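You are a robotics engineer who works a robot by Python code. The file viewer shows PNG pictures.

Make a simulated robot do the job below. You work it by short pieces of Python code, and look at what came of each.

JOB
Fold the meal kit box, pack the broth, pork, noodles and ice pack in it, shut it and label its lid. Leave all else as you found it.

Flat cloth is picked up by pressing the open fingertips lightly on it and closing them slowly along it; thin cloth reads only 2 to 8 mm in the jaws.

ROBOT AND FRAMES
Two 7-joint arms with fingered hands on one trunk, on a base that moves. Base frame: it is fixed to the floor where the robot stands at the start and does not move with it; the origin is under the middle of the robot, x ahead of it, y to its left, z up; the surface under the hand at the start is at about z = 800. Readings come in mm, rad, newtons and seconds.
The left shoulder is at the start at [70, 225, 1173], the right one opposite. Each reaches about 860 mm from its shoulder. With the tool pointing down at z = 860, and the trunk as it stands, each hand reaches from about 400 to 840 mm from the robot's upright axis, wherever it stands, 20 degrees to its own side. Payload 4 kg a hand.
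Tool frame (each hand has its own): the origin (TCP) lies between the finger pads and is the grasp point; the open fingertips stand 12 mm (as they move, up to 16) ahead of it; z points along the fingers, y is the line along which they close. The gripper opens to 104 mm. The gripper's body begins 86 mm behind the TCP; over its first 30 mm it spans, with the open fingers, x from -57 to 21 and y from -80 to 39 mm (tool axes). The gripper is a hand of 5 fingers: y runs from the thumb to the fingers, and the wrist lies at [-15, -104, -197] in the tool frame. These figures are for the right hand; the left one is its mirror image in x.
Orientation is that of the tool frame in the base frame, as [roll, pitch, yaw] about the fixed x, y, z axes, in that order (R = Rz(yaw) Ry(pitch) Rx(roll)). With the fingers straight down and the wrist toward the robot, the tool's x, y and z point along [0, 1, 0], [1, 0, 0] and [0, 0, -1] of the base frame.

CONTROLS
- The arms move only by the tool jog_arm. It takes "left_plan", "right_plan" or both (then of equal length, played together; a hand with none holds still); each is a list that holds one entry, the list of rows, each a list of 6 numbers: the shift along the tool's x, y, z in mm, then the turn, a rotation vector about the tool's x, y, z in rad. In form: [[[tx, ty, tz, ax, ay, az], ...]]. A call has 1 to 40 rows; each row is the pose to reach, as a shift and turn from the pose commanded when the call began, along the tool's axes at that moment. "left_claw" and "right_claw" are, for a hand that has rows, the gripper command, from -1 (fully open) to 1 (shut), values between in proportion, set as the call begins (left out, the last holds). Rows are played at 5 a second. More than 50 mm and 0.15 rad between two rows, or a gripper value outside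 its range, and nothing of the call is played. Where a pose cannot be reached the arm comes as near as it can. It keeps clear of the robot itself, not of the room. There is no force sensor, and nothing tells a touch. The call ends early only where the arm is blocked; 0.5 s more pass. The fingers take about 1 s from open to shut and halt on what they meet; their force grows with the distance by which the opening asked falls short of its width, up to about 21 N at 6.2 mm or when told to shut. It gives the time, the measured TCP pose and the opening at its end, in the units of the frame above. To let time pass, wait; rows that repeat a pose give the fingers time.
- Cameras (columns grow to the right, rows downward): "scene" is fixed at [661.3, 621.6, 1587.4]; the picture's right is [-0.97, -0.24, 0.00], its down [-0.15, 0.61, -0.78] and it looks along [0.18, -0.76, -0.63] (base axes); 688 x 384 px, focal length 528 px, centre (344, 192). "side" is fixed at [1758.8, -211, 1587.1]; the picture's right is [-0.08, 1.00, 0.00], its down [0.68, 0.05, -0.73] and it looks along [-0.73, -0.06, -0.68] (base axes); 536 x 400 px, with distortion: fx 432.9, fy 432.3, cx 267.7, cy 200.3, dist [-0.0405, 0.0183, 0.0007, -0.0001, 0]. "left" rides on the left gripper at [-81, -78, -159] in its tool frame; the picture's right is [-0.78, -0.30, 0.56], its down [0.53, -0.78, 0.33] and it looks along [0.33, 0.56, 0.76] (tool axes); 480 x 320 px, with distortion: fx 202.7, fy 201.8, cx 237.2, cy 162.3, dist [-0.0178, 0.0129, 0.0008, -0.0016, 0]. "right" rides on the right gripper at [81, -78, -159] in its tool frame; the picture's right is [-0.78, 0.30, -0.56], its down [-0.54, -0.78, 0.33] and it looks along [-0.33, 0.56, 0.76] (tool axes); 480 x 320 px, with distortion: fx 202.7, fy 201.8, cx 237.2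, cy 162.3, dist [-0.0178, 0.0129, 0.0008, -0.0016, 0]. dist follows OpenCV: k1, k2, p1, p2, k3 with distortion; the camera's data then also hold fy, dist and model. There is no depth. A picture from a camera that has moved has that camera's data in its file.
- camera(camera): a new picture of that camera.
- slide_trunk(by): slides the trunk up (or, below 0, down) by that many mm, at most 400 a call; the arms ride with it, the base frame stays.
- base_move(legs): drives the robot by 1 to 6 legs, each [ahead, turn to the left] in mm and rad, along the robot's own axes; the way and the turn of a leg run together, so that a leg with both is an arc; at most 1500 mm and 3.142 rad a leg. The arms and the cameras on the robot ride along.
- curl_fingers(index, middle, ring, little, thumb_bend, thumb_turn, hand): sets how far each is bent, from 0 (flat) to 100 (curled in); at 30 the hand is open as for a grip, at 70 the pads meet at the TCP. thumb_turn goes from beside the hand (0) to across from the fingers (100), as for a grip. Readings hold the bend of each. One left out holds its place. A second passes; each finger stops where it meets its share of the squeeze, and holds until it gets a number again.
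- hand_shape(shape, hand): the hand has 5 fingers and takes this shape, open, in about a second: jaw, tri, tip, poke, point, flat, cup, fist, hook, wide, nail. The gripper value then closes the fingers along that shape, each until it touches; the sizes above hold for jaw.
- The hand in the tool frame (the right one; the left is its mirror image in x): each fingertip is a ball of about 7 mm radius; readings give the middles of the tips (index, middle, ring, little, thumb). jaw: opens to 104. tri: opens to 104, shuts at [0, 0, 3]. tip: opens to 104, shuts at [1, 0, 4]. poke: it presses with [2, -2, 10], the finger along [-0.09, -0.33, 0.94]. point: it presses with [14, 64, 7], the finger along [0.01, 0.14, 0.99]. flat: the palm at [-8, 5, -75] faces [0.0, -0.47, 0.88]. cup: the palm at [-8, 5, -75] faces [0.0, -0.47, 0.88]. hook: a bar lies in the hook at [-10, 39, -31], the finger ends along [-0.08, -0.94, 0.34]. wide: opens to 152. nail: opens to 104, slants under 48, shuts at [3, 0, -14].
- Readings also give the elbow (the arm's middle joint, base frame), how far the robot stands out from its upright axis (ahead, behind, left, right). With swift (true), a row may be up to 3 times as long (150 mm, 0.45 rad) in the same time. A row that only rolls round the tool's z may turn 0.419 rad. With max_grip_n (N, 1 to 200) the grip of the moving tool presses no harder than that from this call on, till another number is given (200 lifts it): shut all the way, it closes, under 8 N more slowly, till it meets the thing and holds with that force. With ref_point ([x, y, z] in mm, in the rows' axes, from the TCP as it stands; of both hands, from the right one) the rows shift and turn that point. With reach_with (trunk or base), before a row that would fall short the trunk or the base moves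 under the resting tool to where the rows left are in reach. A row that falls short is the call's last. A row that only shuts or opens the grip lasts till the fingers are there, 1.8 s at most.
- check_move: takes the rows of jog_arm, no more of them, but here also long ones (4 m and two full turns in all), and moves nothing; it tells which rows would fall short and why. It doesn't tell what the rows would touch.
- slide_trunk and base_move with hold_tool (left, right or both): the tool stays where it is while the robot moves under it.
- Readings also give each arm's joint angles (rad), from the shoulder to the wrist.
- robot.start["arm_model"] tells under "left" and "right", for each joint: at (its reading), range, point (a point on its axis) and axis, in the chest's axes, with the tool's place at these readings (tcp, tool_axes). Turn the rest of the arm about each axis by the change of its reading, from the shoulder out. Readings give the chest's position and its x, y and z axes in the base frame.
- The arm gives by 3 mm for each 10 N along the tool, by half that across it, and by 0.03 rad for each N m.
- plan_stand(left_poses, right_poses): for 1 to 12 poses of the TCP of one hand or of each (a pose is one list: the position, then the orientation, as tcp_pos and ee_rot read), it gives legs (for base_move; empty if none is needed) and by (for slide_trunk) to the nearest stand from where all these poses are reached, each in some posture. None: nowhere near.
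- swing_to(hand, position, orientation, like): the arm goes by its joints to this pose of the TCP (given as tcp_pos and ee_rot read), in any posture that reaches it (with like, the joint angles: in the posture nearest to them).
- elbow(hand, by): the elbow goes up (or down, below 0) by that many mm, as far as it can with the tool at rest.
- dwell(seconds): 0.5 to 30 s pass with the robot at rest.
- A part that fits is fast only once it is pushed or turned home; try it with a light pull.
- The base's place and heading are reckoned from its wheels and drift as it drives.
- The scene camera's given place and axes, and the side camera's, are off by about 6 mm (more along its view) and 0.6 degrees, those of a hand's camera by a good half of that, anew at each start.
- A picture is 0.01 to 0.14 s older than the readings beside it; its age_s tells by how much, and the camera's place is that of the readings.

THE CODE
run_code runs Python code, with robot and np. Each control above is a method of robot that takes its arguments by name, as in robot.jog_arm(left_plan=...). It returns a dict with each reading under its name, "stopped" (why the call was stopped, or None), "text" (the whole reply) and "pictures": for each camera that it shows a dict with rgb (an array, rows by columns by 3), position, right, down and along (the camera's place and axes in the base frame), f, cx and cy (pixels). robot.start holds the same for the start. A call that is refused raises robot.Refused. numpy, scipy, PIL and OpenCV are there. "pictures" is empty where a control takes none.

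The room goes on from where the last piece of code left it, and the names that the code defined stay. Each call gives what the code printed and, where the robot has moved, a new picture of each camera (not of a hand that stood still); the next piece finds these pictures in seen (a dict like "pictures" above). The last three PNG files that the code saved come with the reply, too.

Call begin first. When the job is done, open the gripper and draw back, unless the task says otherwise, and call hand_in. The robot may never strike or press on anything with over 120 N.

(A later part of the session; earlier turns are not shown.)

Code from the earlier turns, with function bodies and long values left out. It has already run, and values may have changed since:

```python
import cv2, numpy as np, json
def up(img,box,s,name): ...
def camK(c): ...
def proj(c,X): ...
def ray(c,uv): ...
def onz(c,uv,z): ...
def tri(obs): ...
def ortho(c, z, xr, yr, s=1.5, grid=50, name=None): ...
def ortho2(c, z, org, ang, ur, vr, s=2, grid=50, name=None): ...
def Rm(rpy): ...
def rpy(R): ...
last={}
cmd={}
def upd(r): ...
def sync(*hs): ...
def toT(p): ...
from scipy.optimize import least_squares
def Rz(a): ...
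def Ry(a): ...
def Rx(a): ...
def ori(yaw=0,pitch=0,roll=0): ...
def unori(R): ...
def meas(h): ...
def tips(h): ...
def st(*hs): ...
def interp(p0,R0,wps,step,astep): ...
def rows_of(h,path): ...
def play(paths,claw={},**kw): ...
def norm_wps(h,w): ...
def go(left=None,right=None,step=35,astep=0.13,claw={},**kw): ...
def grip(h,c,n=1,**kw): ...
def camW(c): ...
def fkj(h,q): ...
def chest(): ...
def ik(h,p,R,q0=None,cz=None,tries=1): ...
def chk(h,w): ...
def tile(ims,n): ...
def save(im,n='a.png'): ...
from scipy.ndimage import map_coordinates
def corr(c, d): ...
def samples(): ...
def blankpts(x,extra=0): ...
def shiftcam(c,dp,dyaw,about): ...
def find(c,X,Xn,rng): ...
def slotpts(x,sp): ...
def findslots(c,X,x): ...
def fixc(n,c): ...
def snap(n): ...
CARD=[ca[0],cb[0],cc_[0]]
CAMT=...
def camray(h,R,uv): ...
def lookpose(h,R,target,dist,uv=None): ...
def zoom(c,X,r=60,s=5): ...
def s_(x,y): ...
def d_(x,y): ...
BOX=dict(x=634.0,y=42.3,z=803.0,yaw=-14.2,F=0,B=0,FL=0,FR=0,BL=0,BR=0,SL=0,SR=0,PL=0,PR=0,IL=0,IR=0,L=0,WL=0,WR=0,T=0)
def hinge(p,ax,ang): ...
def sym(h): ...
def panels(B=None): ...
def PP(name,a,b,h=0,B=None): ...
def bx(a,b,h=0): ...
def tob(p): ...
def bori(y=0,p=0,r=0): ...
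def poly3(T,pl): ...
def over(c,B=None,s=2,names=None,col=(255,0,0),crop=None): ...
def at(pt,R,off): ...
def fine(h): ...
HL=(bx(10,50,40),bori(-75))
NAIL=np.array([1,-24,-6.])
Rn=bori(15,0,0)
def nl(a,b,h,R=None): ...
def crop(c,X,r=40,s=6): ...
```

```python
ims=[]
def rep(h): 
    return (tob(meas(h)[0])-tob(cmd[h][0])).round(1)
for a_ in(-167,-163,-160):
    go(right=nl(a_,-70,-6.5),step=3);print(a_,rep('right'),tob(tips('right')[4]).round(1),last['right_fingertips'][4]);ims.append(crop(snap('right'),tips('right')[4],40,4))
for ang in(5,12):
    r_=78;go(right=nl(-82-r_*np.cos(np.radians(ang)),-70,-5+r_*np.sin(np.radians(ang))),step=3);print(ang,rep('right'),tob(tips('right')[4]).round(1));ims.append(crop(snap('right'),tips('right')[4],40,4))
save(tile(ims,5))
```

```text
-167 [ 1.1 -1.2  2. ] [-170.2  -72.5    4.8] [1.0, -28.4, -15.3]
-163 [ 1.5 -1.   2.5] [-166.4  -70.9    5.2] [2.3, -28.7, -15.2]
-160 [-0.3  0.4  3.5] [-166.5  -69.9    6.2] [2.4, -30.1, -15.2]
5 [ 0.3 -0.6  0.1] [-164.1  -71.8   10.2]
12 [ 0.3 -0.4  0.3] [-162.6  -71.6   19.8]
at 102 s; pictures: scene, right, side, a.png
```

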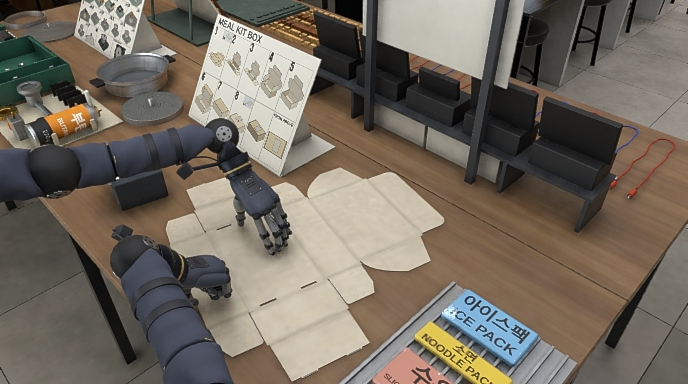

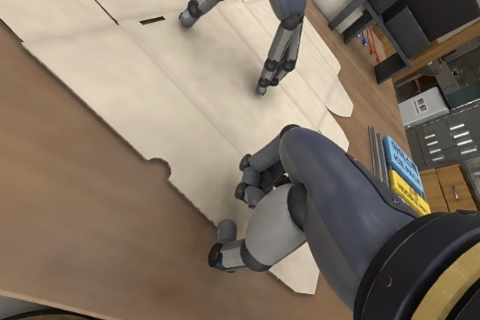

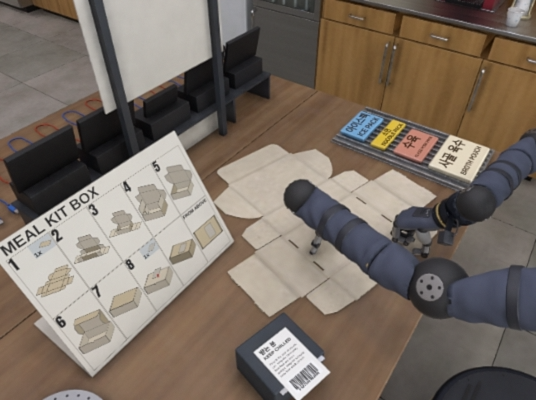

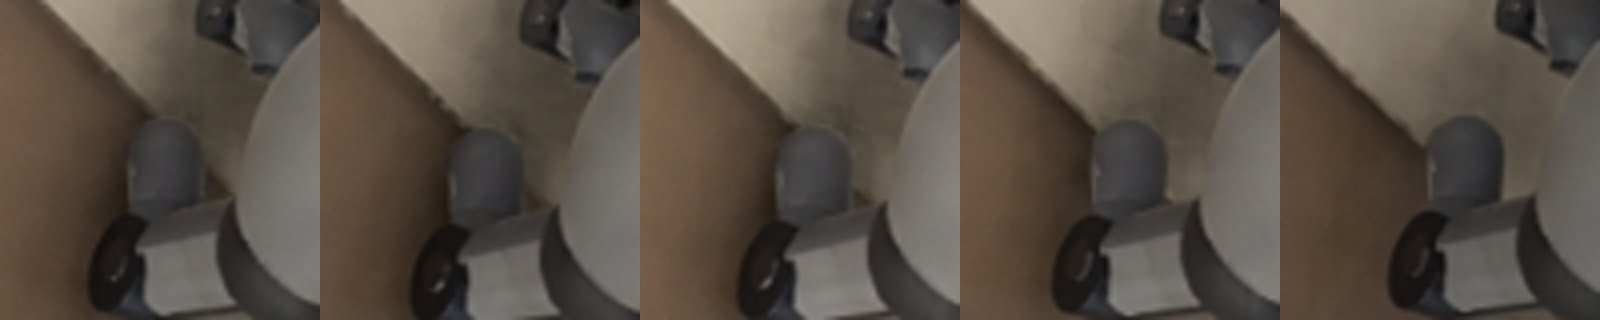

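```python
def edge_samples(B):
    out=[]
    for n,(T,pl) in panels(B).items():
        pl=np.array(pl,float);cen=pl.mean(0)
        for p,q in zip(pl,np.roll(pl,-1,0)):
            L=np.linalg.norm(q-p)
            if L<15: continue
            t=(q-p)/L
            for s in np.arange(4,L-3,6): out.append((n,p+t*s,t,cen))
    return out
ES=edge_samples(BOX);ESn=np.array([e[0] for e in ES]);ESp=np.array([[*e[1],0,1] for e in ES]);ESt=np.array([[*e[2],0,0] for e in ES]);ESc=np.array([[*e[3],0,1] for e in ES])
ESi={n:np.where(ESn==n)[0] for n in set(ESn)}
def espts(B,A=ESp):
    X=np.zeros((len(ES),3))
    for n,(T,pl) in panels(B).items(): X[ESi[n]]=(A[ESi[n]]@T.T)[:,:3]
    return X
def covered(c,B,uv):
    K,d,R,p=camK(c)
    n=cv2.undistortPoints(np.nan_to_num(uv).reshape(-1,1,2),K,d)[:,0];v=np.c_[n,np.ones(len(n))]@R
    cov=np.zeros(len(uv),bool)
    from matplotlib.path import Path
    for nme,(T,pl) in panels(B).items():
        o=(p-T[:3,3])@T[:3,:3];w=v@T[:3,:3];t=-o[2]/w[:,2];q=o[:2]+w[:,:2]*t[:,None]
        cov|=(t>0)&Path(pl).contains_points(q)
    return cov
def inpoly(pl,q):
    pl=np.array(pl,float);ins=np.zeros(len(q),bool)
    for a,b in zip(pl,np.roll(pl,-1,0)):
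        if a[1]==b[1]: continue
        ins^=((a[1]>q[:,1])!=(b[1]>q[:,1]))&(q[:,0]<(b[0]-a[0])*(q[:,1]-a[1])/(b[1]-a[1])+a[0])
    return ins
def covered(c,B,uv):
    K,d,R,p=camK(c)
    n=cv2.undistortPoints(np.clip(np.nan_to_num(uv),-50,750).reshape(-1,1,2),K,d)[:,0];v=np.c_[n,np.ones(len(n))]@R
    cov=np.zeros(len(uv),bool)
    for nme,(T,pl) in panels(B).items():
        o=(p-T[:3,3])@T[:3,:3];w=v@T[:3,:3];t=-o[2]/w[:,2];q=o[:2]+w[:,:2]*t[:,None]
        cov|=(t>0)&inpoly(pl,q)
    return cov
def iscard(px):
    r,g,b=px[...,0]+1,px[...,1]+1,px[...,2]+1
    return (g/r>0.875)&(g/r<0.995)&(b/r<0.93)&(b/r>0.62)&(g>85)
def findS(c,B,rng):
    X=espts(B);g=c['rgb'].astype('f4');u=proj(c,X);tt=proj(c,X+espts(B,ESt))-u
    v=(X-c['position'])@np.array([c['right'],c['down'],c['along']]).T
    n=np.c_[-tt[:,1],tt[:,0]];n/=np.linalg.norm(n,axis=1)[:,None]
    cen=proj(c,X+(espts(B,ESc)-X)*0.02)-u;n*=-np.sign((n*cen).sum(1))[:,None]
    ok=(v[:,2]>30)&(np.hypot(v[:,0],v[:,1])<1.6*v[:,2])&~covered(c,B,u+n*1.5)&~covered(c,B,u+n*4)&covered(c,B,u-n*2)
    ts=np.arange(-rng-3,rng+3.01,0.25);pts=np.nan_to_num(u[:,None]+n[:,None]*ts[None,:,None])
    ok&=np.all((pts>1)&(pts<np.array(g.shape[1::-1])-1),axis=(1,2))
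    pr=np.stack([map_coordinates(g[...,k],[pts[...,1]-.5,pts[...,0]-.5],order=1) for k in range(3)],-1)
    y=pr[...,1];gr=y[:,:-8]-y[:,8:]
    ins=pr[:,np.clip(np.arange(gr.shape[1])-6,0,None)];out=pr[:,np.clip(np.arange(gr.shape[1])+16,0,len(ts)-1)]
    g2=gr*(iscard(ins)&~iscard(out));g2[:,:8]=0;g2[:,-8:]=0
    k=g2.argmax(1);I=np.arange(len(k));ok&=g2[I,k]>10
    w=np.clip(gr-0.6*gr[I,k][:,None],0,None)*(abs(np.arange(gr.shape[1])[None]-k[:,None])<8)
    t=(w*ts[4:-4]).sum(1)/(w.sum(1)+1e-9)
    return ok,u+n*t[:,None],n
def fit(cams,keys,rngs=(12,8,5,3),B=None,pri=0.02,verbose=True):
    B=dict(B or BOX);x0=np.array([B.get(k,0) for k in keys],float);x=x0.copy()
    for rng in rngs:
        obs=[findS(c,B,rng) for c in cams]
        def f(x):
            X=espts({**B,**dict(zip(keys,x))})
            return np.r_[np.concatenate([((proj(c,X[ok])-u[ok])*n[ok]).sum(1) for c,(ok,u,n) in zip(cams,obs)]),(x-x0)*pri]
        o=least_squares(f,x,loss='cauchy',f_scale=max(0.7,rng/5));x=o.x;B.update(dict(zip(keys,map(float,x))))
    if verbose:
        J=o.jac;sd_=np.sqrt(np.diag(np.linalg.inv(J.T@J)))
        print('fit',[int(o_[0].sum()) for o_ in obs],'med',np.median(abs(o.fun)).round(2),' '.join(f'{k}={v:.1f}({s:.1f})' for k,v,s in zip(keys,x,sd_)))
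    return B
def all4(): return [snap(n) for n in('scene','side','left','right')]
C=all4()
BOX=fit(C,['x','y','z','yaw','F','FL','FR'])
```

```text
fit [311, 306, 108, 127] med 0.25 x=638.3(0.1) y=40.6(0.2) z=804.4(0.2) yaw=-13.6(0.0) F=3.4(0.3) FL=-1.9(0.8) FR=-0.6(0.5)
at 102 s; pictures: none, as the robot has not moved
```

```python
go(right=[(cmd['right'][0]+[-15,0,30],cmd['right'][1]),((450,-200,950),ori(10))])
def boxT(B): return np.array([B['x'],B['y'],0.]),Rz(B['yaw'])
def drag(h,tgt,n=4,step=10):
    p0,R0=boxT(BOX);w=[]
    for s in np.linspace(0,1,n+1)[1:]:
        B={k:BOX[k]+(v-BOX[k])*s for k,v in tgt.items()};p1,R1=boxT({**BOX,**B});D=R1@R0.T
        w.append((D@(cmd[h][0]-p0)+p1,D@cmd[h][1]))
    go(**{h:w},step=step,astep=0.04);BOX.update(tgt)
drag('left',dict(x=580,y=39,yaw=-8))
C=all4();BOX=fit(C,['x','y','z','yaw','F'])
```

```text
fit [302, 322, 168, 172] med 0.26 x=637.3(0.2) y=41.1(0.2) z=804.7(0.2) yaw=-13.5(0.0) F=2.3(0.5)
at 106 s; pictures: scene, right, left, side
```

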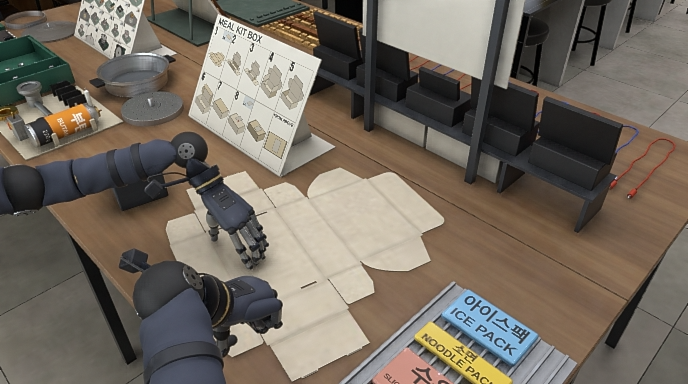

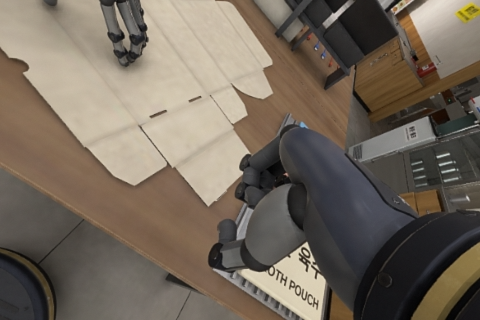

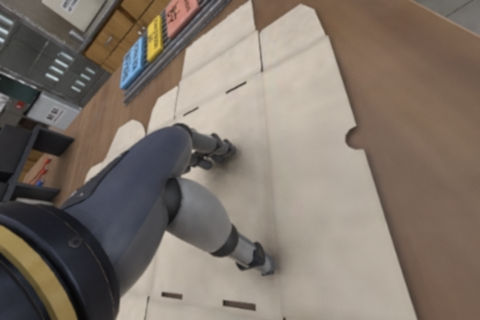

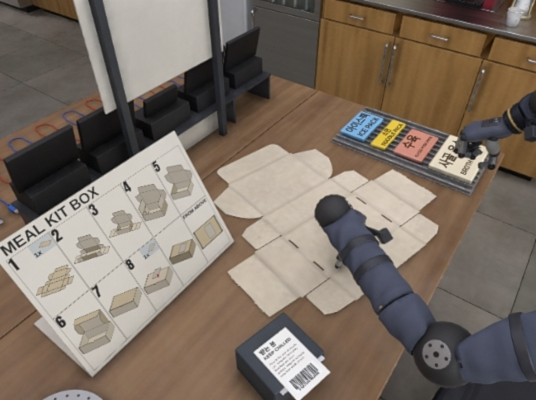

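```python
st('left');print(tob(tips('left')).round(1))
go(left=cmd['left'][0]+[0,0,40])
BOX['z']=803.0
Rp=bori(-50,30,0)
MID=np.array(last['left_fingertips'])[1]
go(left=at(bx(40,0,30),Rp,MID));fine('left')
for hh in(10,7,5,4,3):
    go(left=at(bx(40,0,hh),Rp,MID));print(hh,rep('left'),tob(tips('left'))[:,2].round(1))
go(left=cmd['left'][0]+[-20,0,0],step=5);print(rep('left'),tob(tips('left'))[:,2].round(1))
C=all4();BOX=fit(C,['x','y','z','yaw','F'])
```

```text
left p [591.9  86.4 813.8] ori [-83.7   0.6   0.3] err [-1.  -1.8  2.8] [-0.6 -0.4 -0. ] w 98.7 q [ 0.83  0.38 -0.75  1.21  1.31 -1.32 -1.  ]
[[-39.7 -24.6   7.1]
 [-24.5 -18.6   5.3]
 [ -7.7 -13.1   9.4]
 [  5.4  -5.4  28.4]
 [-74.6  89.8   7.6]]
STOPPED stopped in row 1 (left hand): the arm was blocked; the commanded pose is now the measured one
STOPPED stopped in row 2 (left hand): the arm was blocked; the commanded pose is now the measured one
10 [0. 0. 0.] [59.8 59.9 64.3 81.1  6.7]
STOPPED stopped in row 2 (left hand): the arm was blocked; the commanded pose is now the measured one
7 [0. 0. 0.] [55.4 56.3 60.3 76.8  9.6]
STOPPED stopped in row 2 (left hand): the arm was blocked; the commanded pose is now the measured one
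5 [0. 0. 0.] [61.2 64.8 68.6 83.   9.5]
STOPPED stopped in row 2 (left hand): the arm was blocked; the commanded pose is now the measured one
4 [0. 0. 0.] [58.8 61.1 64.4 79.   7. ]
STOPPED stopped in row 2 (left hand): the arm was blocked; the commanded pose is now the measured one
3 [0. 0. 0.] [57.8 58.6 63.1 77.9  8.7]
[-2.1 -0.   0.1] [60.5 60.9 65.6 80.1  8.2]
fit [289, 321, 129, 172] med 0.23 x=640.0(0.2) y=40.3(0.2) z=804.5(0.2) yaw=-13.7(0.0) F=2.1(0.5)
at 116 s; pictures: scene, left, side
```

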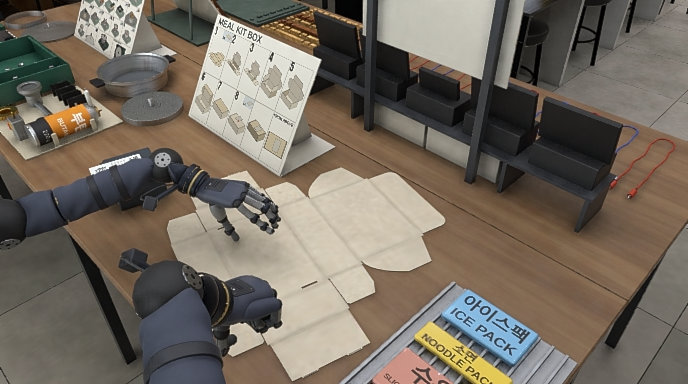

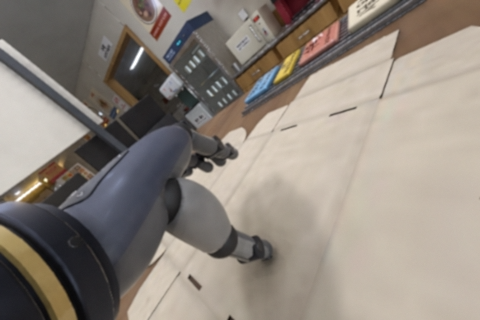

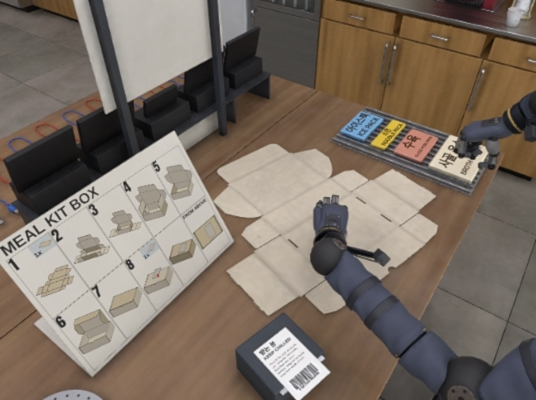

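```python
_play=play
FLOOR=803.0
def play(paths,claw={},floor=None,**kw):
    fl=FLOOR if floor is None else floor
    for h,v in paths.items():
        ft=np.array(last[h+'_fingertips'])
        for p,R in v:
            T=p+ft@R.T; T=T[T[:,0]>372]
            if len(T) and T[:,2].min()<fl: raise RuntimeError(f'{h} fingertip too low {T[:,2].min():.1f}')
            for nme,o,zz in(('wrist',[15 if h=='left' else -15,-104,-197],870),('camera',CAMT[h][0],850)):
                if (p+R@o)[2]<zz: raise RuntimeError(f'{h} {nme} too low')
    if not _play(paths,claw,**kw): raise RuntimeError('stopped')
    return True
go(left=cmd['left'][0]+[0,0,50])
upd(robot.hand_shape(shape='flat',hand='left'));ft=np.array(last['left_fingertips']);print(ft)
BOX['z']=803.5
Rp=bori(-40,0,8)
go(left=at(bx(40,0,30),Rp,ft[1]));fine('left')
for hh in(10,7,5,4,3):
    go(left=at(bx(40,0,hh),Rp,ft[1]));print(hh,rep('left'),tob(tips('left'))[:,2].round(1))
go(left=cmd['left'][0]+[-20,0,0],step=5);print(rep('left'),tob(tips('left'))[:,2].round(1))
C=all4();BOX=fit(C,['x','y','yaw','F'])
```

```text
[[-11.6  92.3 -19.7]
 [ 11.2 104.8 -17.2]
 [ 32.7  92.2 -17.9]
 [ 54.4  73.  -31.2]
 [-47.7  52.8 -43.9]]
10 [2.5 1.9 2.4] [12.5 15.5 22.4 35.4 34.6]
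7 [1.4 2.1 2.4] [ 9.3 12.3 19.2 33.  31.5]
5 [0.9 1.  0.9] [ 5.8  8.8 15.7 30.3 28. ]
4 [1.2 1.  1.9] [ 5.8  8.8 15.7 30.3 28. ]
3 [1.9 1.8 2.2] [ 6.6  8.3 15.2 29.8 27.4]
[0.9 2.5 1.4] [ 4.7  7.5 14.4 29.  26.6]
fit [290, 321, 127, 173] med 0.3 x=640.3(0.2) y=40.3(0.2) yaw=-13.7(0.0) F=1.7(0.6)
at 125 s; pictures: scene, left, side
```

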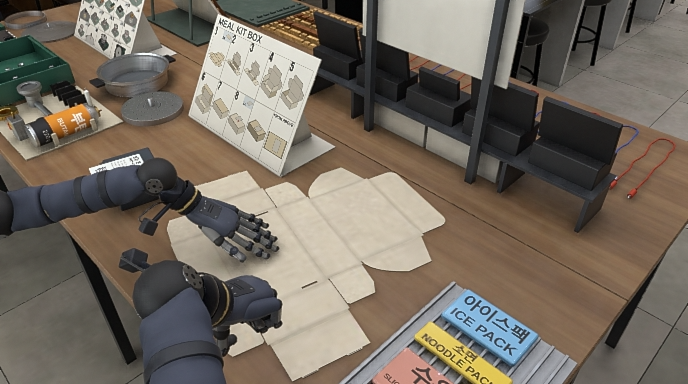

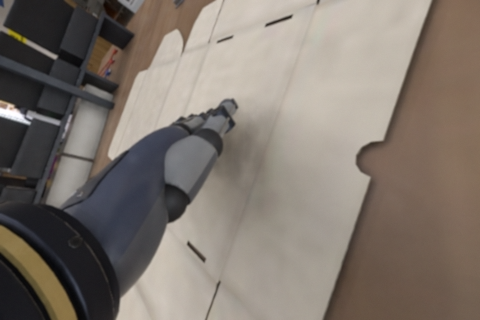

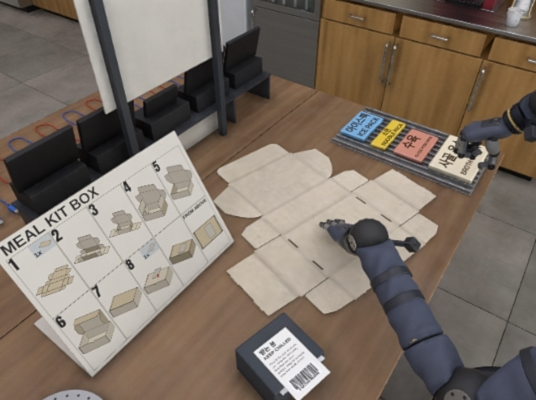

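```python
for k in range(3):
    go(left=cmd['left'][0]+[0,0,-1.5],floor=798);print(rep('left'),tob(tips('left'))[:,2].round(1),last['left_fingertips'][:2])
go(left=cmd['left'][0]+[-20,0,0],step=5,floor=798);print(rep('left'),tob(tips('left'))[:,2].round(1))
C=all4();BOX=fit(C,['x','y','yaw','F'])
```

```text
[1.8 2.8 2.1] [ 5.   6.7 13.6 28.2 25.8] [[-12.1, 95.6, -21.7], [10.7, 106.3, -20.1]]
[0.8 2.  2.7] [ 6.   6.2 13.3 27.7 25.2] [[-11.4, 95.1, -23.0], [10.8, 106.9, -19.9]]
[0.1 0.8 3.4] [ 5.6  5.9 12.9 27.2 24.6] [[-11.4, 95.1, -23.0], [10.8, 106.9, -19.9]]
[-0.2  2.4  2.7] [ 7.   6.2 12.2 26.6 23.9]
fit [296, 317, 129, 173] med 0.24 x=640.3(0.2) y=40.3(0.3) yaw=-13.7(0.0) F=-1.0(0.4)
at 128 s; pictures: scene, left, side
```

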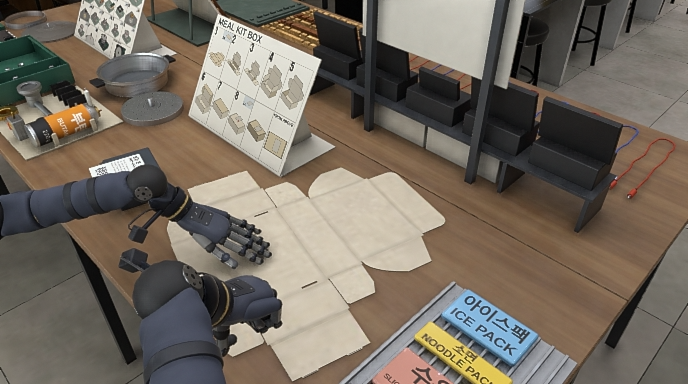

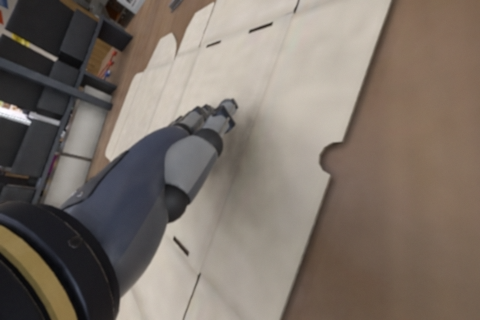

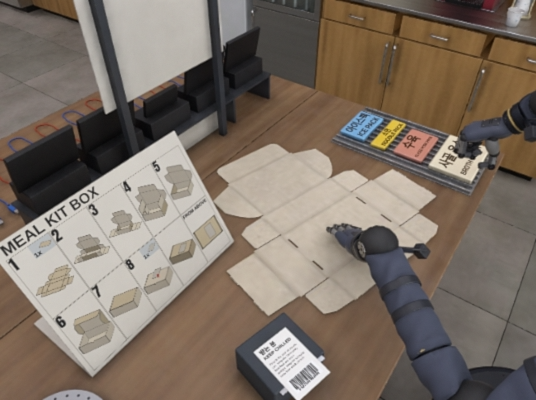

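```python
go(left=cmd['left'][0]+[0,0,70],floor=795)
def shape(h,s,cl=None):
    upd(robot.hand_shape(shape=s,hand=h))
    if cl is not None: grip(h,cl,3)
    else: upd(robot.dwell(seconds=0.5))
    return np.array(last[h+'_fingertips'])
IX={h:shape(h,'poke')[0] for h in('left','right')};print(IX)
def fg(h,p,R): return at(p,R,IX[h])
RL=ori(-5,15,0);RR=ori(5,15,0)
print(ik('left',*fg('left',bx(95,250,5),RL)),ik('right',*fg('right',bx(95,-250,5),RR)))
go(left=fg('left',bx(95,250,80),RL),right=fg('right',bx(95,-250,100),RR))
go(left=fg('left',bx(95,250,15),RL),right=fg('right',bx(95,-250,15),RR));fine('left');fine('right')
for hh in(8,6,4,3,2,1):
    go(left=fg('left',bx(95,250,hh),RL),right=fg('right',bx(95,-250,hh),RR));print(hh,rep('left'),tips('left')[0].round(1),rep('right'),tips('right')[0].round(1))
```

```text
{'left': array([-1.5,  0.7,  2.9]), 'right': array([2.2, 1. , 3.1])}
(np.float64(0.0), array([ 0.9 ,  0.34, -0.55,  0.78,  0.57, -0.64,  0.06]), array([[ 332.,  317., 1000.],
       [ 641.,  290.,  975.]])) (np.float64(0.0), array([ 0.93,  0.73, -1.24,  1.48,  0.39, -0.74,  0.98]), array([[ 275., -436., 1033.],
       [ 522., -256.,  975.]]))
8 [-1.  -0.2 -1. ] [790.  260.5 810.3] [ 0.1  1.3 -0. ] [ 673.8 -223.8  811.5]
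6 [-1.  -0.2 -1. ] [790.  260.5 808.3] [1.5 1.8 0.9] [ 675.2 -223.7  810.4]
4 [ 0.5  0.3 -0.5] [791.4 260.6 806.8] [ 0.5  1.9 -1. ] [ 674.3 -223.3  806.5]
3 [-1.3  1.   0.5] [791.1 261.1 806.8] [ 1.4  2.3 -0. ] [ 673.4 -223.1  806.6]
2 [-1.1  1.1  1.5] [791.3 261.1 806.8] [1.5 2.3 1. ] [ 673.5 -223.1  806.6]
1 [-1.2  1.   2.7] [791.3 261.  807. ] [1.4 2.3 1.9] [ 673.4 -223.1  806.5]
at 142 s; pictures: scene, right, left, side
```

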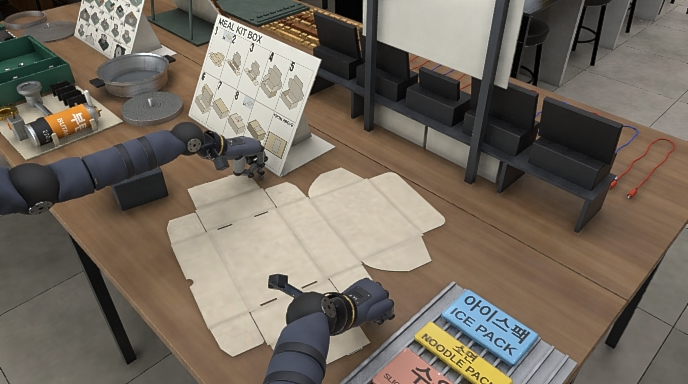

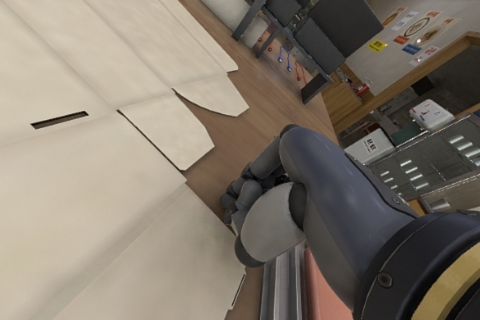

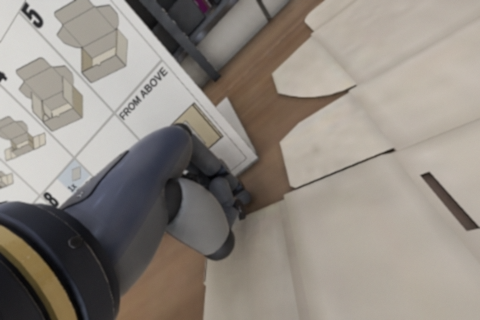

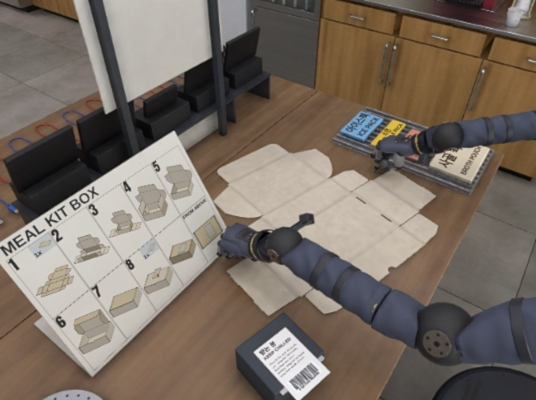

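```python
def pull(tgt,n=4):
    wl=[];wr=[]
    for s in np.linspace(0,1,n+1):
        B={**BOX,**{k:BOX[k]+(v-BOX[k])*s for k,v in tgt.items()}}
        wl.append(fg('left',PP('base',84,250,2.6,B),RL));wr.append(fg('right',PP('base',84,-250,2.6,B),RR))
    pl=[];pr=[];a=cmd['left'];b=cmd['right']
    for l,r_ in zip(wl,wr):
        for s in(.34,.67,1):
            pl.append((a[0]+(l[0]-a[0])*s,l[1]));pr.append((b[0]+(r_[0]-b[0])*s,r_[1]))
        a,b=l,r_
    play({'left':pl,'right':pr});BOX.update(tgt)
pull(dict(x=580,y=37,yaw=-7))
C=all4();BOX=fit(C,['x','y','yaw','F']);st()
```

```text
fit [292, 295, 83, 95] med 0.21 x=580.6(0.2) y=38.1(0.2) yaw=-7.2(0.0) F=1.5(0.8)
left p [691.6 274.1 809.3] ori [-5.  15.3  0.1] err [-0.9 -2.4  0.6] [ 0.1 -0.3 -0. ] w 0.0 q [ 0.52  0.48 -0.36  1.37  0.43 -0.84  0.2 ]
right p [ 631.1 -223.5  808.9] ori [ 4.8 15.2  0.4] err [-0.2  0.3  0.1] [ 0.4 -0.1 -0.1] w 0.0 q [ 0.82  0.78 -1.18  1.63  0.3  -0.81  1.04]
at 145 s; pictures: scene, right, left, side
```

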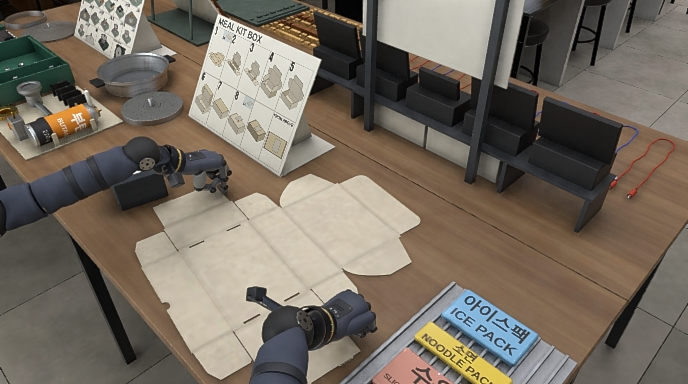

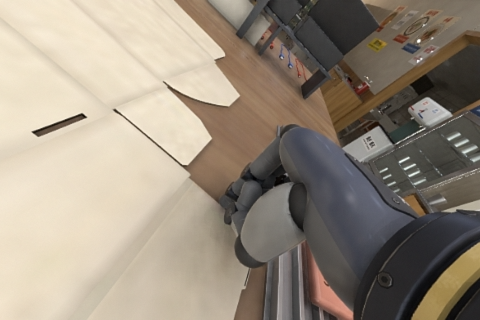

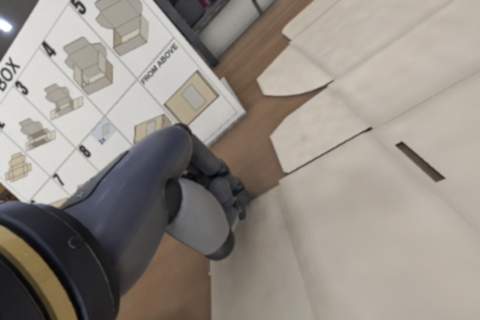

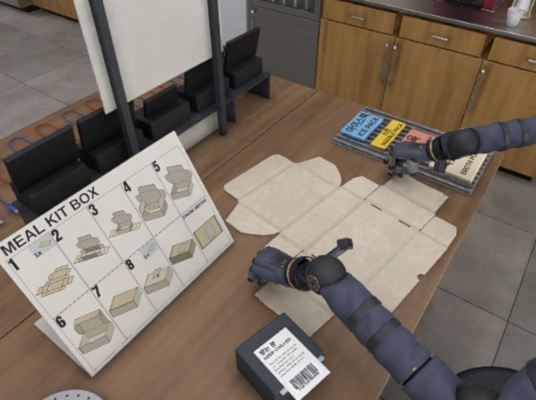

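```python
pull(dict(x=510,y=35,yaw=1.0))
go(left=cmd['left'][0]+[8,-5,90],right=cmd['right'][0]+[8,0,110])
C=all4();BOX=fit(C,['x','y','yaw','F'])
THB=np.array([1.1,-29,-15])
for a_,h_ in ((-157,-15),(-92,65),(-50,60)):
    for y_ in (10,30): print(a_,y_,ik('right',*at(bx(a_,-80,h_),bori(y_,15),THB)))
print(ik('left',bx(10,50,10),bori(-75)))
```

```text
fit [267, 249, 118, 119] med 0.24 x=509.9(0.1) y=33.7(0.2) yaw=1.6(0.0) F=0.2(1.3)
-157 10 (np.float64(0.0), array([ 0.49,  0.59, -1.43,  2.2 , -0.3 , -1.39,  1.32]), array([[ 201., -398.,  936.],
       [ 241.,  -90.,  945.]]))
-157 30 (np.float64(0.0), array([ 0.53,  0.71, -1.4 ,  2.2 , -0.13, -1.03,  1.07]), array([[ 198., -431.,  960.],
       [ 261., -127.,  945.]]))
-92 10 (np.float64(0.0), array([ 0.74,  0.57, -1.33,  2.22,  0.02, -1.47,  1.23]), array([[ 263., -392.,  976.],
       [ 306.,  -89., 1025.]]))
-92 30 (np.float64(0.0), array([ 0.79,  0.69, -1.32,  2.21,  0.22, -1.1 ,  0.98]), array([[ 256., -427., 1001.],
       [ 326., -125., 1025.]]))
-50 10 (np.float64(0.0), array([ 0.79,  0.55, -1.3 ,  2.09,  0.08, -1.37,  1.2 ]), array([[ 275., -387.,  984.],
       [ 348.,  -87., 1020.]]))
-50 30 (np.float64(0.0), array([ 0.84,  0.66, -1.31,  2.08,  0.29, -1.01,  0.93]), array([[ 270., -418., 1007.],
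       [ 368., -124., 1020.]]))
(np.float64(0.0), array([ 0.54,  0.42, -0.56,  1.64,  1.05, -1.37, -0.67]), array([[ 246.,  344.,  931.],
       [ 503.,  188., 1011.]]))
at 150 s; pictures: scene, right, left, side
```

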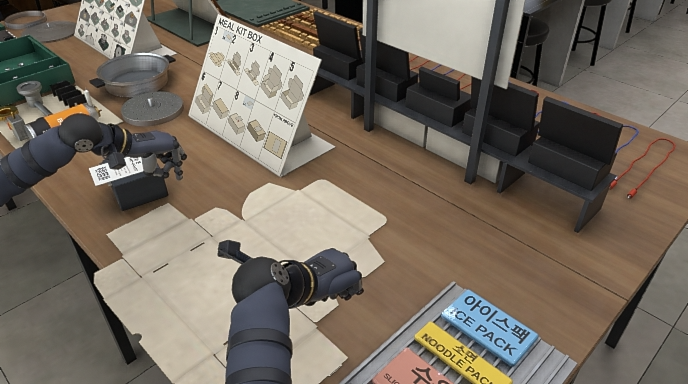

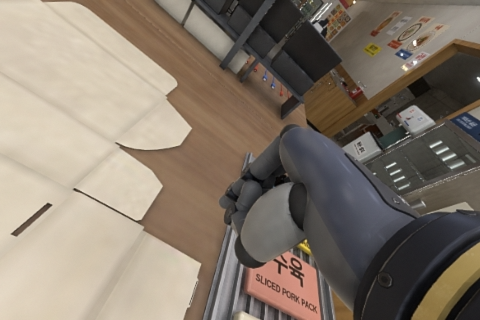

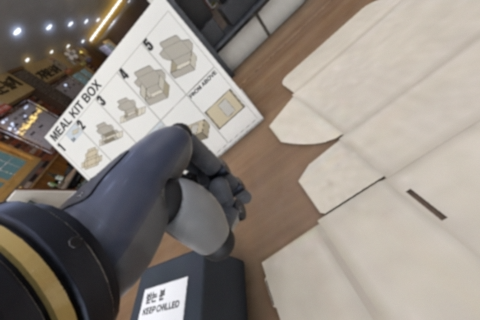

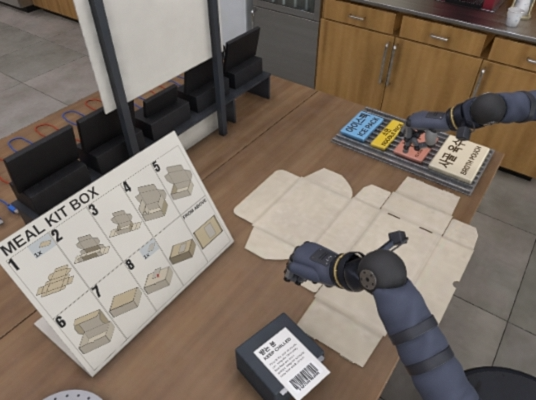

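```python
BOX['z']=802.0
go(left=((540,200,930),bori(-40)),right=((420,-150,930),bori(20,20)))
shape('left','jaw',-1)
def hookshape(h):
    shape(h,'nail',0.2);upd(robot.curl_fingers(index=100,hand=h));upd(robot.dwell(seconds=1));return np.array(last[h+'_fingertips'])
ft=hookshape('right');print(ft);THB=ft[4]
def hold(h,a,b,yaw,press=3):
    R=bori(yaw);go(**{h:(bx(a,b,25),R)});fine(h);p=bx(a,b);p[2]=813.8-press;go(**{h:p},step=8);print('hold',rep(h),tips(h)[:,2].round(1))
go(left=(bx(15,50,70),bori(-75)));hold('left',15,50,-75)
Rn=bori(20,35)
def th(p,R=None,h='right'): return at(p,Rn if R is None else R,THB*([1,1,1] if h=='right' else [-1,1,1]))
def wallpt(name,ang,r,b,off=10):
    return PP('F',-82-r,b,-off,{**BOX,'F':ang})
go(right=[th(bx(-215,-70,60)),th(bx(-215,-70,-12))]);fine('right')
go(right=th(wallpt('F',0,74,-70,12)),step=10);st('right')
```

```text
[[  4.9  -9.4 -50. ]
 [ -9.6  -4.6 -47.2]
 [-25.4  -7.4 -55. ]
 [-36.9  -7.7 -61.9]
 [  0.6 -29.4 -15.2]]
hold [1.7 0.5 3.3] [811.8 810.1 815.  832.5 811.4]
right p [387.5 -30.8 794. ] ori [21.5 34.9 -0.1] err [ 0.9 -1.7 -0.4] [-0.1  0.  -0.2] w 34.0 q [ 0.31  0.67 -1.41  2.15 -0.82 -1.04  1.43]
at 169 s; pictures: scene, right, left, side
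```

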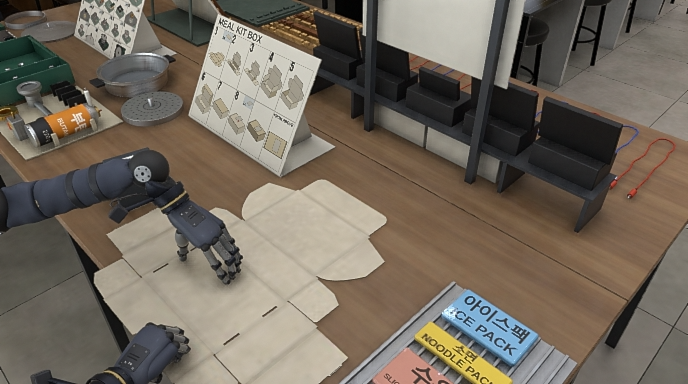

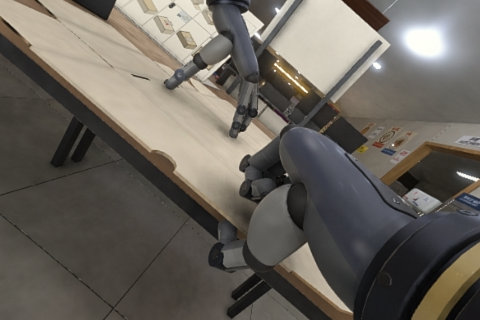

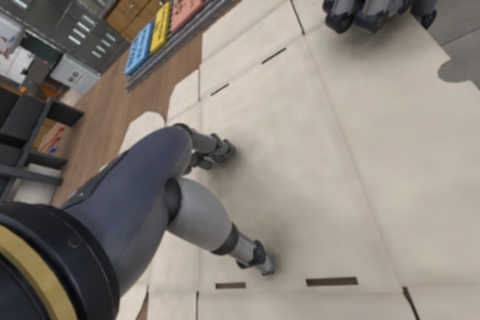

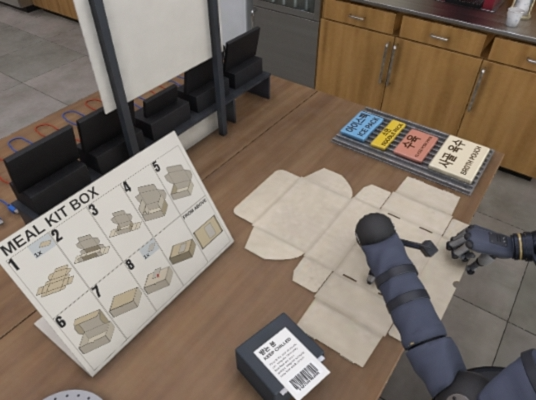

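```python
def farc(a0,a1,b=-70,r0=74,r1=70,step=6):
    n=max(1,int(abs(a1-a0)/step));return [th(wallpt('F',a,r0+(r1-r0)*min(1,max(a,0)/60),b)) for a in np.linspace(a0,a1,n+1)[1:]]
go(right=farc(0,45),step=12)
C=all4();BOX=fit(C,['x','y','yaw','F','FL','FR'],B={**BOX,'F':45});print(rep('right'),rep('left'))
go(right=farc(45,90),step=12)
C=all4();BOX=fit(C,['x','y','yaw','F','FL','FR'],B={**BOX,'F':90});print(rep('right'),rep('left'))
for a in(75,60,45):
    go(right=farc(a+15,a),step=12)
    C=all4();B1=fit(C,['F','FL','FR'],B={**BOX,'F':a+3});print(a)
```

```text
fit [227, 271, 80, 103] med 0.61 x=513.9(0.2) y=32.4(0.4) yaw=2.4(0.1) F=26.9(1.2) FL=13.2(1.3) FR=12.1(2.3)
[-1.7 -2.9  0.6] [ 2.  -0.1  8. ]
fit [281, 276, 78, 160] med 0.67 x=526.4(0.2) y=28.8(0.4) yaw=7.1(0.1) F=93.9(1.1) FL=-504.1(0.5) FR=-345.4(1.2)
[-0.2 -0.6  0.8] [ 2.7 -1.7  4.6]
fit [178, 247, 75, 120] med 2.03 F=68.3(0.3) FL=-532.6(0.6) FR=-337.0(0.7)
75
fit [196, 246, 62, 142] med 1.93 F=61.8(0.5) FL=-530.5(0.8) FR=-356.0(0.8)
60
fit [184, 247, 69, 117] med 2.04 F=52.4(0.3) FL=-479.8(3.0) FR=-344.8(1.1)
45
at 179 s; pictures: scene, right, left, side
```

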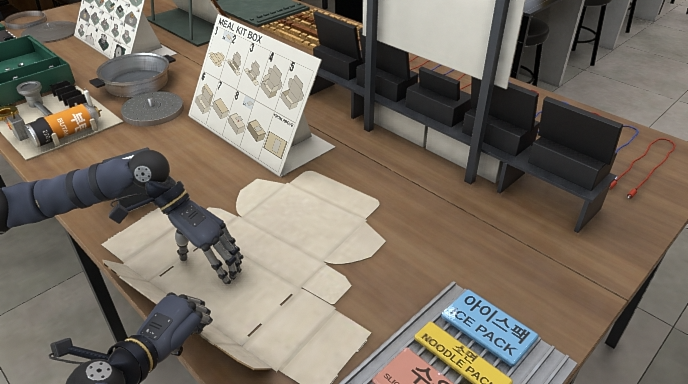

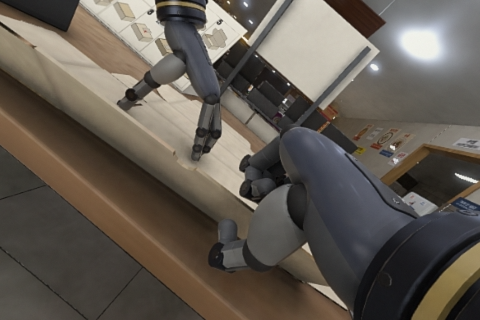

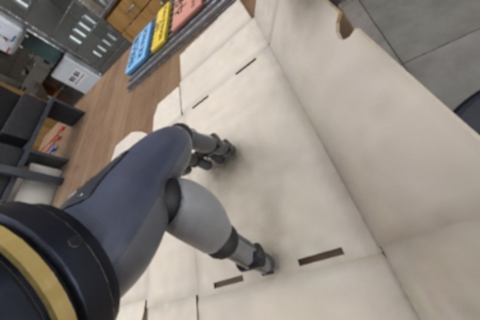

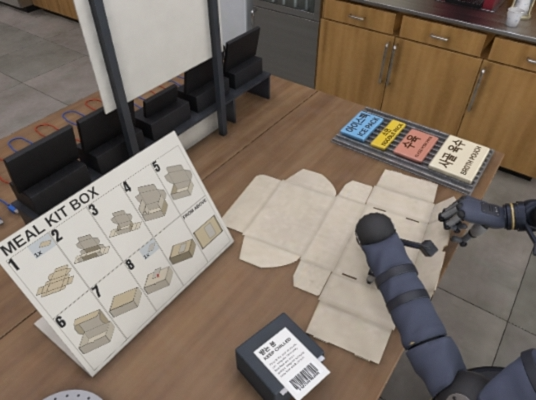

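```python
def score(cams,B,rng=2.0):
    s=0
    for c in cams:
        ok,u,n=findS(c,B,rng);s+=ok.sum()
    return s
def fit(cams,keys,rngs=(12,8,5,3),B=None,pri=0.05,verbose=True,lim=15):
    B=dict(B or BOX);x0=np.array([B.get(k,0) for k in keys],float);x=x0.copy()
    for rng in rngs:
        obs=[findS(c,B,rng) for c in cams];fs=max(0.7,rng/5)
        def f(x):
            X=espts({**B,**dict(zip(keys,x))})
            r=np.nan_to_num(np.concatenate([((proj(c,X[ok])-u[ok])*n[ok]).sum(1) for c,(ok,u,n) in zip(cams,obs)]))
            return np.r_[np.sign(r)*fs*np.sqrt(np.log1p((r/fs)**2)),(x-x0)*pri]
        o=least_squares(f,x,bounds=(x-lim,x+lim));x=o.x;B.update(dict(zip(keys,map(float,x))))
    if verbose:
        J=o.jac;sd_=np.sqrt(np.diag(np.linalg.inv(J.T@J)))
        print('fit',[int(o_[0].sum()) for o_ in obs],'med',np.median(abs(o.fun)).round(2),' '.join(f'{k}={v:.1f}({s:.1f})' for k,v,s in zip(keys,x,sd_)))
    return B
def scan(cams,key,vals,B=None):
    B=dict(B or BOX);s=[score(cams,{**B,key:v}) for v in vals];B[key]=float(vals[int(np.argmax(s))]);return B
def show(C,B=None,name='a.png',names=None):
    ims=[over(C[0],B,2,names,crop=(60,90,420,384)),over(C[1],B,2,names,crop=(176,90,536,384))]+[over(c,B,1.5,names) for c in C[2:]]
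    h=max(i.shape[0] for i in ims[:2])
    save(np.vstack([np.hstack(ims[:2])]+([np.hstack(ims[2:4])] if len(ims)>3 else [])),name)
BOX.update(FL=0,FR=0,F=55)
C=all4();BOX=fit(C,['x','y','yaw']);BOX=scan(C,'F',np.arange(30,95,3));BOX=fit(C,['x','y','yaw','F','FL','FR'],rngs=(5,3))
print(PP('WL',292,189),PP('WL',234,189),rep('left'),rep('right'))
show(C)
```

```text
fit [281, 301, 95, 132] med 0.49 x=532.9(0.2) y=25.6(0.3) yaw=10.4(0.0)
fit [288, 299, 104, 129] med 0.44 x=533.0(0.2) y=25.6(0.2) yaw=10.4(0.0) F=49.2(0.2) FL=2.7(0.7) FR=1.3(0.4)
[785.8951044  264.36780147 802.        ] [728.85643055 253.8516384  802.        ] [ 1.2 -1.1  2. ] [ 2.  -0.5  0.4]
at 179 s; pictures: a.png
```

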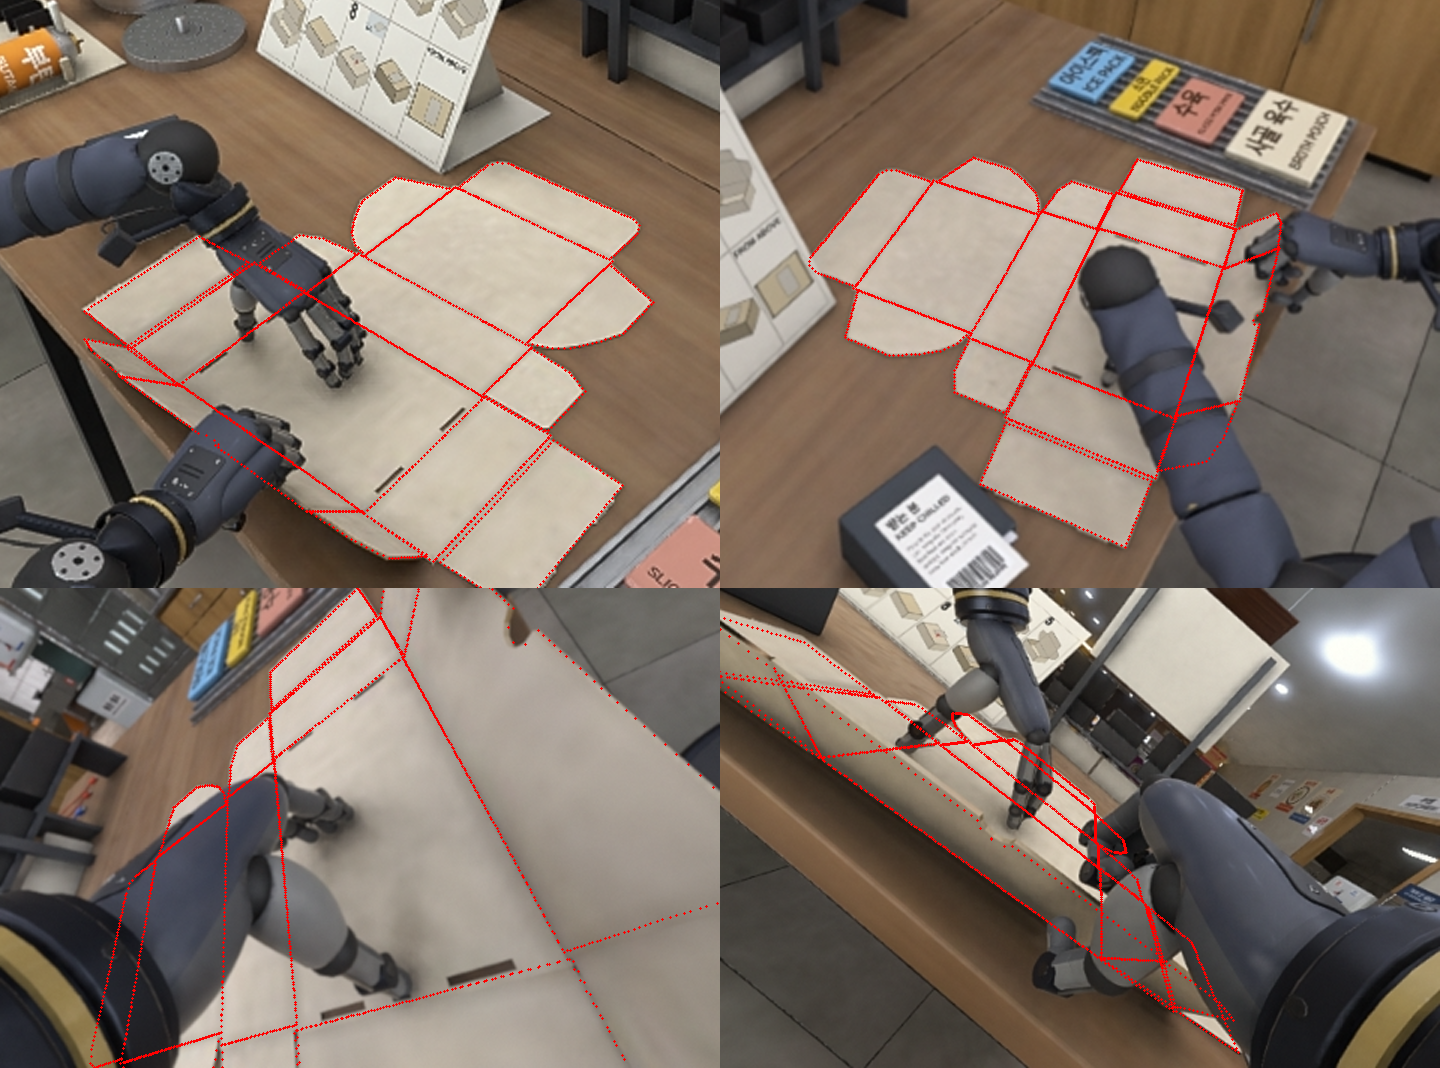

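```python
MCP=np.array([[9,27,-86],[-10,30,-88],[-27,27,-87],[-43,22,-86.]])
FL_=[(46,25,19),(50,28,20),(47,26,19),(37,20,18)]
def fingerpts(i,tip):
    l1,l2,l3=FL_[i];m=MCP[i];d=np.array(tip[1:])-m[1:];D=np.linalg.norm(d)
    ks=np.linspace(0,1.9,60);e=l1+l2*np.exp(1j*ks)+l3*np.exp(1.8j*ks);k=np.argmin(abs(abs(e)-D))
    rot=(d[0]+1j*d[1])/D/(e[k]/abs(e[k]))
    p1=l1*rot;p2=p1+l2*np.exp(1j*ks[k])*rot
    return [m,np.array([m[0]+(tip[0]-m[0])*.5,m[1]+p1.real,m[2]+p1.imag]),np.array([m[0]+(tip[0]-m[0])*.8,m[1]+p2.real,m[2]+p2.imag]),np.array(tip)]
def seg(a,b,r0,r1=None,d=7):
    a,b=np.array(a,float),np.array(b,float);n=max(2,int(np.linalg.norm(b-a)/d)+1);s=np.linspace(0,1,n)
    return np.c_[a+(b-a)*s[:,None],r0+((r0 if r1 is None else r1)-r0)*s]
def handmodel(h,ft=None):
    ft=np.array(last[h+'_fingertips'] if ft is None else ft,float).copy();m=np.array([1 if h=='right' else -1,1,1]);ft*=m
    S=[];lab=[]
    def add(n,s): S.append(s);lab.extend([n]*len(s))
    for i,n in enumerate(('index','middle','ring','little')):
        p=fingerpts(i,ft[i]);add(n+'1',seg(p[0],p[1],11,8.5));add(n+'2',seg(p[1],p[2],8,7.5));add(n+'3',seg(p[2],p[3],7.5,7))
        add('palm',seg(MCP[i]+[0,-8,-6],[-15+(MCP[i][0]+17)*.55,-42,-128],13,20,d=12))
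    tb=np.array([6,-32,-104.]);t=ft[4];d=t-tb;D=np.linalg.norm(d);u=d/D;o=np.array([0,-1,0.])-u*(-u[1]);o/=np.linalg.norm(o)
    l=(52,40,21);ks=np.linspace(0,1.9,60);e=l[0]+l[1]*np.exp(.55j*ks)+l[2]*np.exp(1.55j*ks);k=np.argmin(abs(abs(e)-D));rot=abs(e[k])/e[k]
    q1=l[0]*rot;q2=q1+l[1]*np.exp(.55j*ks[k])*rot;p1=tb+u*q1.real-o*q1.imag;p2=tb+u*q2.real-o*q2.imag
    add('thumb1',seg(tb,p1,17,12));add('thumb2',seg(p1,p2,10,9));add('thumb3',seg(p2,t,8.5,8))
    add('wrist',seg([-15,-56,-136],[-15,-104,-197],34,44,d=20));add('cam',np.array([[86,-86,-170,24.]]));add('cam',seg([15,-80,-160],[80,-86,-170],8,d=15))
    S=np.vstack(S);S[:,:3]*=m;return S,np.array(lab)
def place(M,pose): S=M[0].copy();S[:,:3]=S[:,:3]@pose[1].T+pose[0];return S,M[1]
def pdist(T,pl,X):
    q=(X-T[:3,3])@T[:3,:3];pl=np.array(pl,float);a=pl;d=np.roll(pl,-1,0)-pl
    t=np.clip(((q[:,None,:2]-a)*d).sum(-1)/(d*d).sum(-1),0,1);e=np.linalg.norm(q[:,None,:2]-a-t[...,None]*d,axis=-1).min(1)
    e[inpoly(pl,q[:,:2])]=0;return np.hypot(e,q[:,2])-1.5
def boxdist(X,c,half,R):
    q=abs((X-c)@R)-half;return np.linalg.norm(np.clip(q,0,None),axis=1)+np.minimum(q.max(1),0)
cu=CARD[2]-CARD[0];cv_=CARD[1]-CARD[0];cu_=cu/np.linalg.norm(cu);cn=np.cross(cu_,cv_);cn/=np.linalg.norm(cn)
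ENV={'table':(np.array([983,200,780.]),np.array([600,750,20.]),Rz(1.3)),
     'disp':(np.array([544,427,838.]),np.array([66,61,40.]),Rz(-12)),'label':(np.array([485,440,877.]),np.array([22,39,2.]),Rz(-12)),
     'tray':(np.array([644,-408,808.]),np.array([220,128,8.]),Rz(1.3)),'packs':(np.array([644,-412,822.]),np.array([215,98,22.]),Rz(1.3)),
     'card':(CARD[0]+cu/2+cv_/2,np.array([213,153,4.]),np.c_[cu_,np.cross(cn,cu_),cn]),'cardfoot':(np.array([925,440,801.]),np.array([95,213,2.]),Rz(2))}
def clear(SL,B=None,skip=(),other=None,env=True):
    S,lab=SL;out={}
    def put(n,d):
        for l in set(lab):
            if (l,n) in skip or l in skip: continue
            out[(l,n)]=float(d[lab==l].min())
    for n,(T,pl) in panels(B).items():
        if n not in skip: put(n,pdist(T,pl,S[:,:3])-S[:,3])
    if env:
        for n,(c,hf,R) in ENV.items():
            if n not in skip: put(n,boxdist(S[:,:3],c,hf,R)-S[:,3])
    if other is not None:
        O=other[0];put('other',(np.linalg.norm(S[:,None,:3]-O[None,:,:3],axis=-1)-O[None,:,3]).min(1)-S[:,3])
    return out
def worst(o,n=4): return ' '.join(f'{k[0]}/{k[1]}:{v:.0f}' for k,v in sorted(o.items(),key=lambda kv:kv[1])[:n])
def armS(h,pose,q0=None,cz=None):
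    e,q,(el,wr)=ik(h,*pose,q0=q0,cz=cz);s=np.vstack([seg(el,wr,52,44,d=30)]);return e,q,(s,np.array(['forearm']*len(s)))
def join(*a): return np.vstack([x[0] for x in a]),np.concatenate([x[1] for x in a])
def drawS(im,c,S,s,col=(0,255,0)):
    for x in S:
        z=(x[:3]-c['position'])@c['along']
        if z>60: u=proj(c,x[:3])*s;cv2.circle(im,(int(u[0]),int(u[1])),int(x[3]*c['f']*s/z),col,1)
ims=[]
for c,s,box in((C[0],4,(90,110,270,384)),(C[3],4,(130,0,260,130))):
    im=np.ascontiguousarray(cv2.resize(c['rgb'],None,fx=s,fy=s,interpolation=cv2.INTER_CUBIC))
    for h in(('left','right') if c['name']=='scene' else('left',)): drawS(im,c,place(handmodel(h),meas(h))[0][::2],s)
    ims.append(im[box[1]*s:box[3]*s,box[0]*s:box[2]*s])
save(tile(ims,2))
```

```text
at 179 s; pictures: a.png
```

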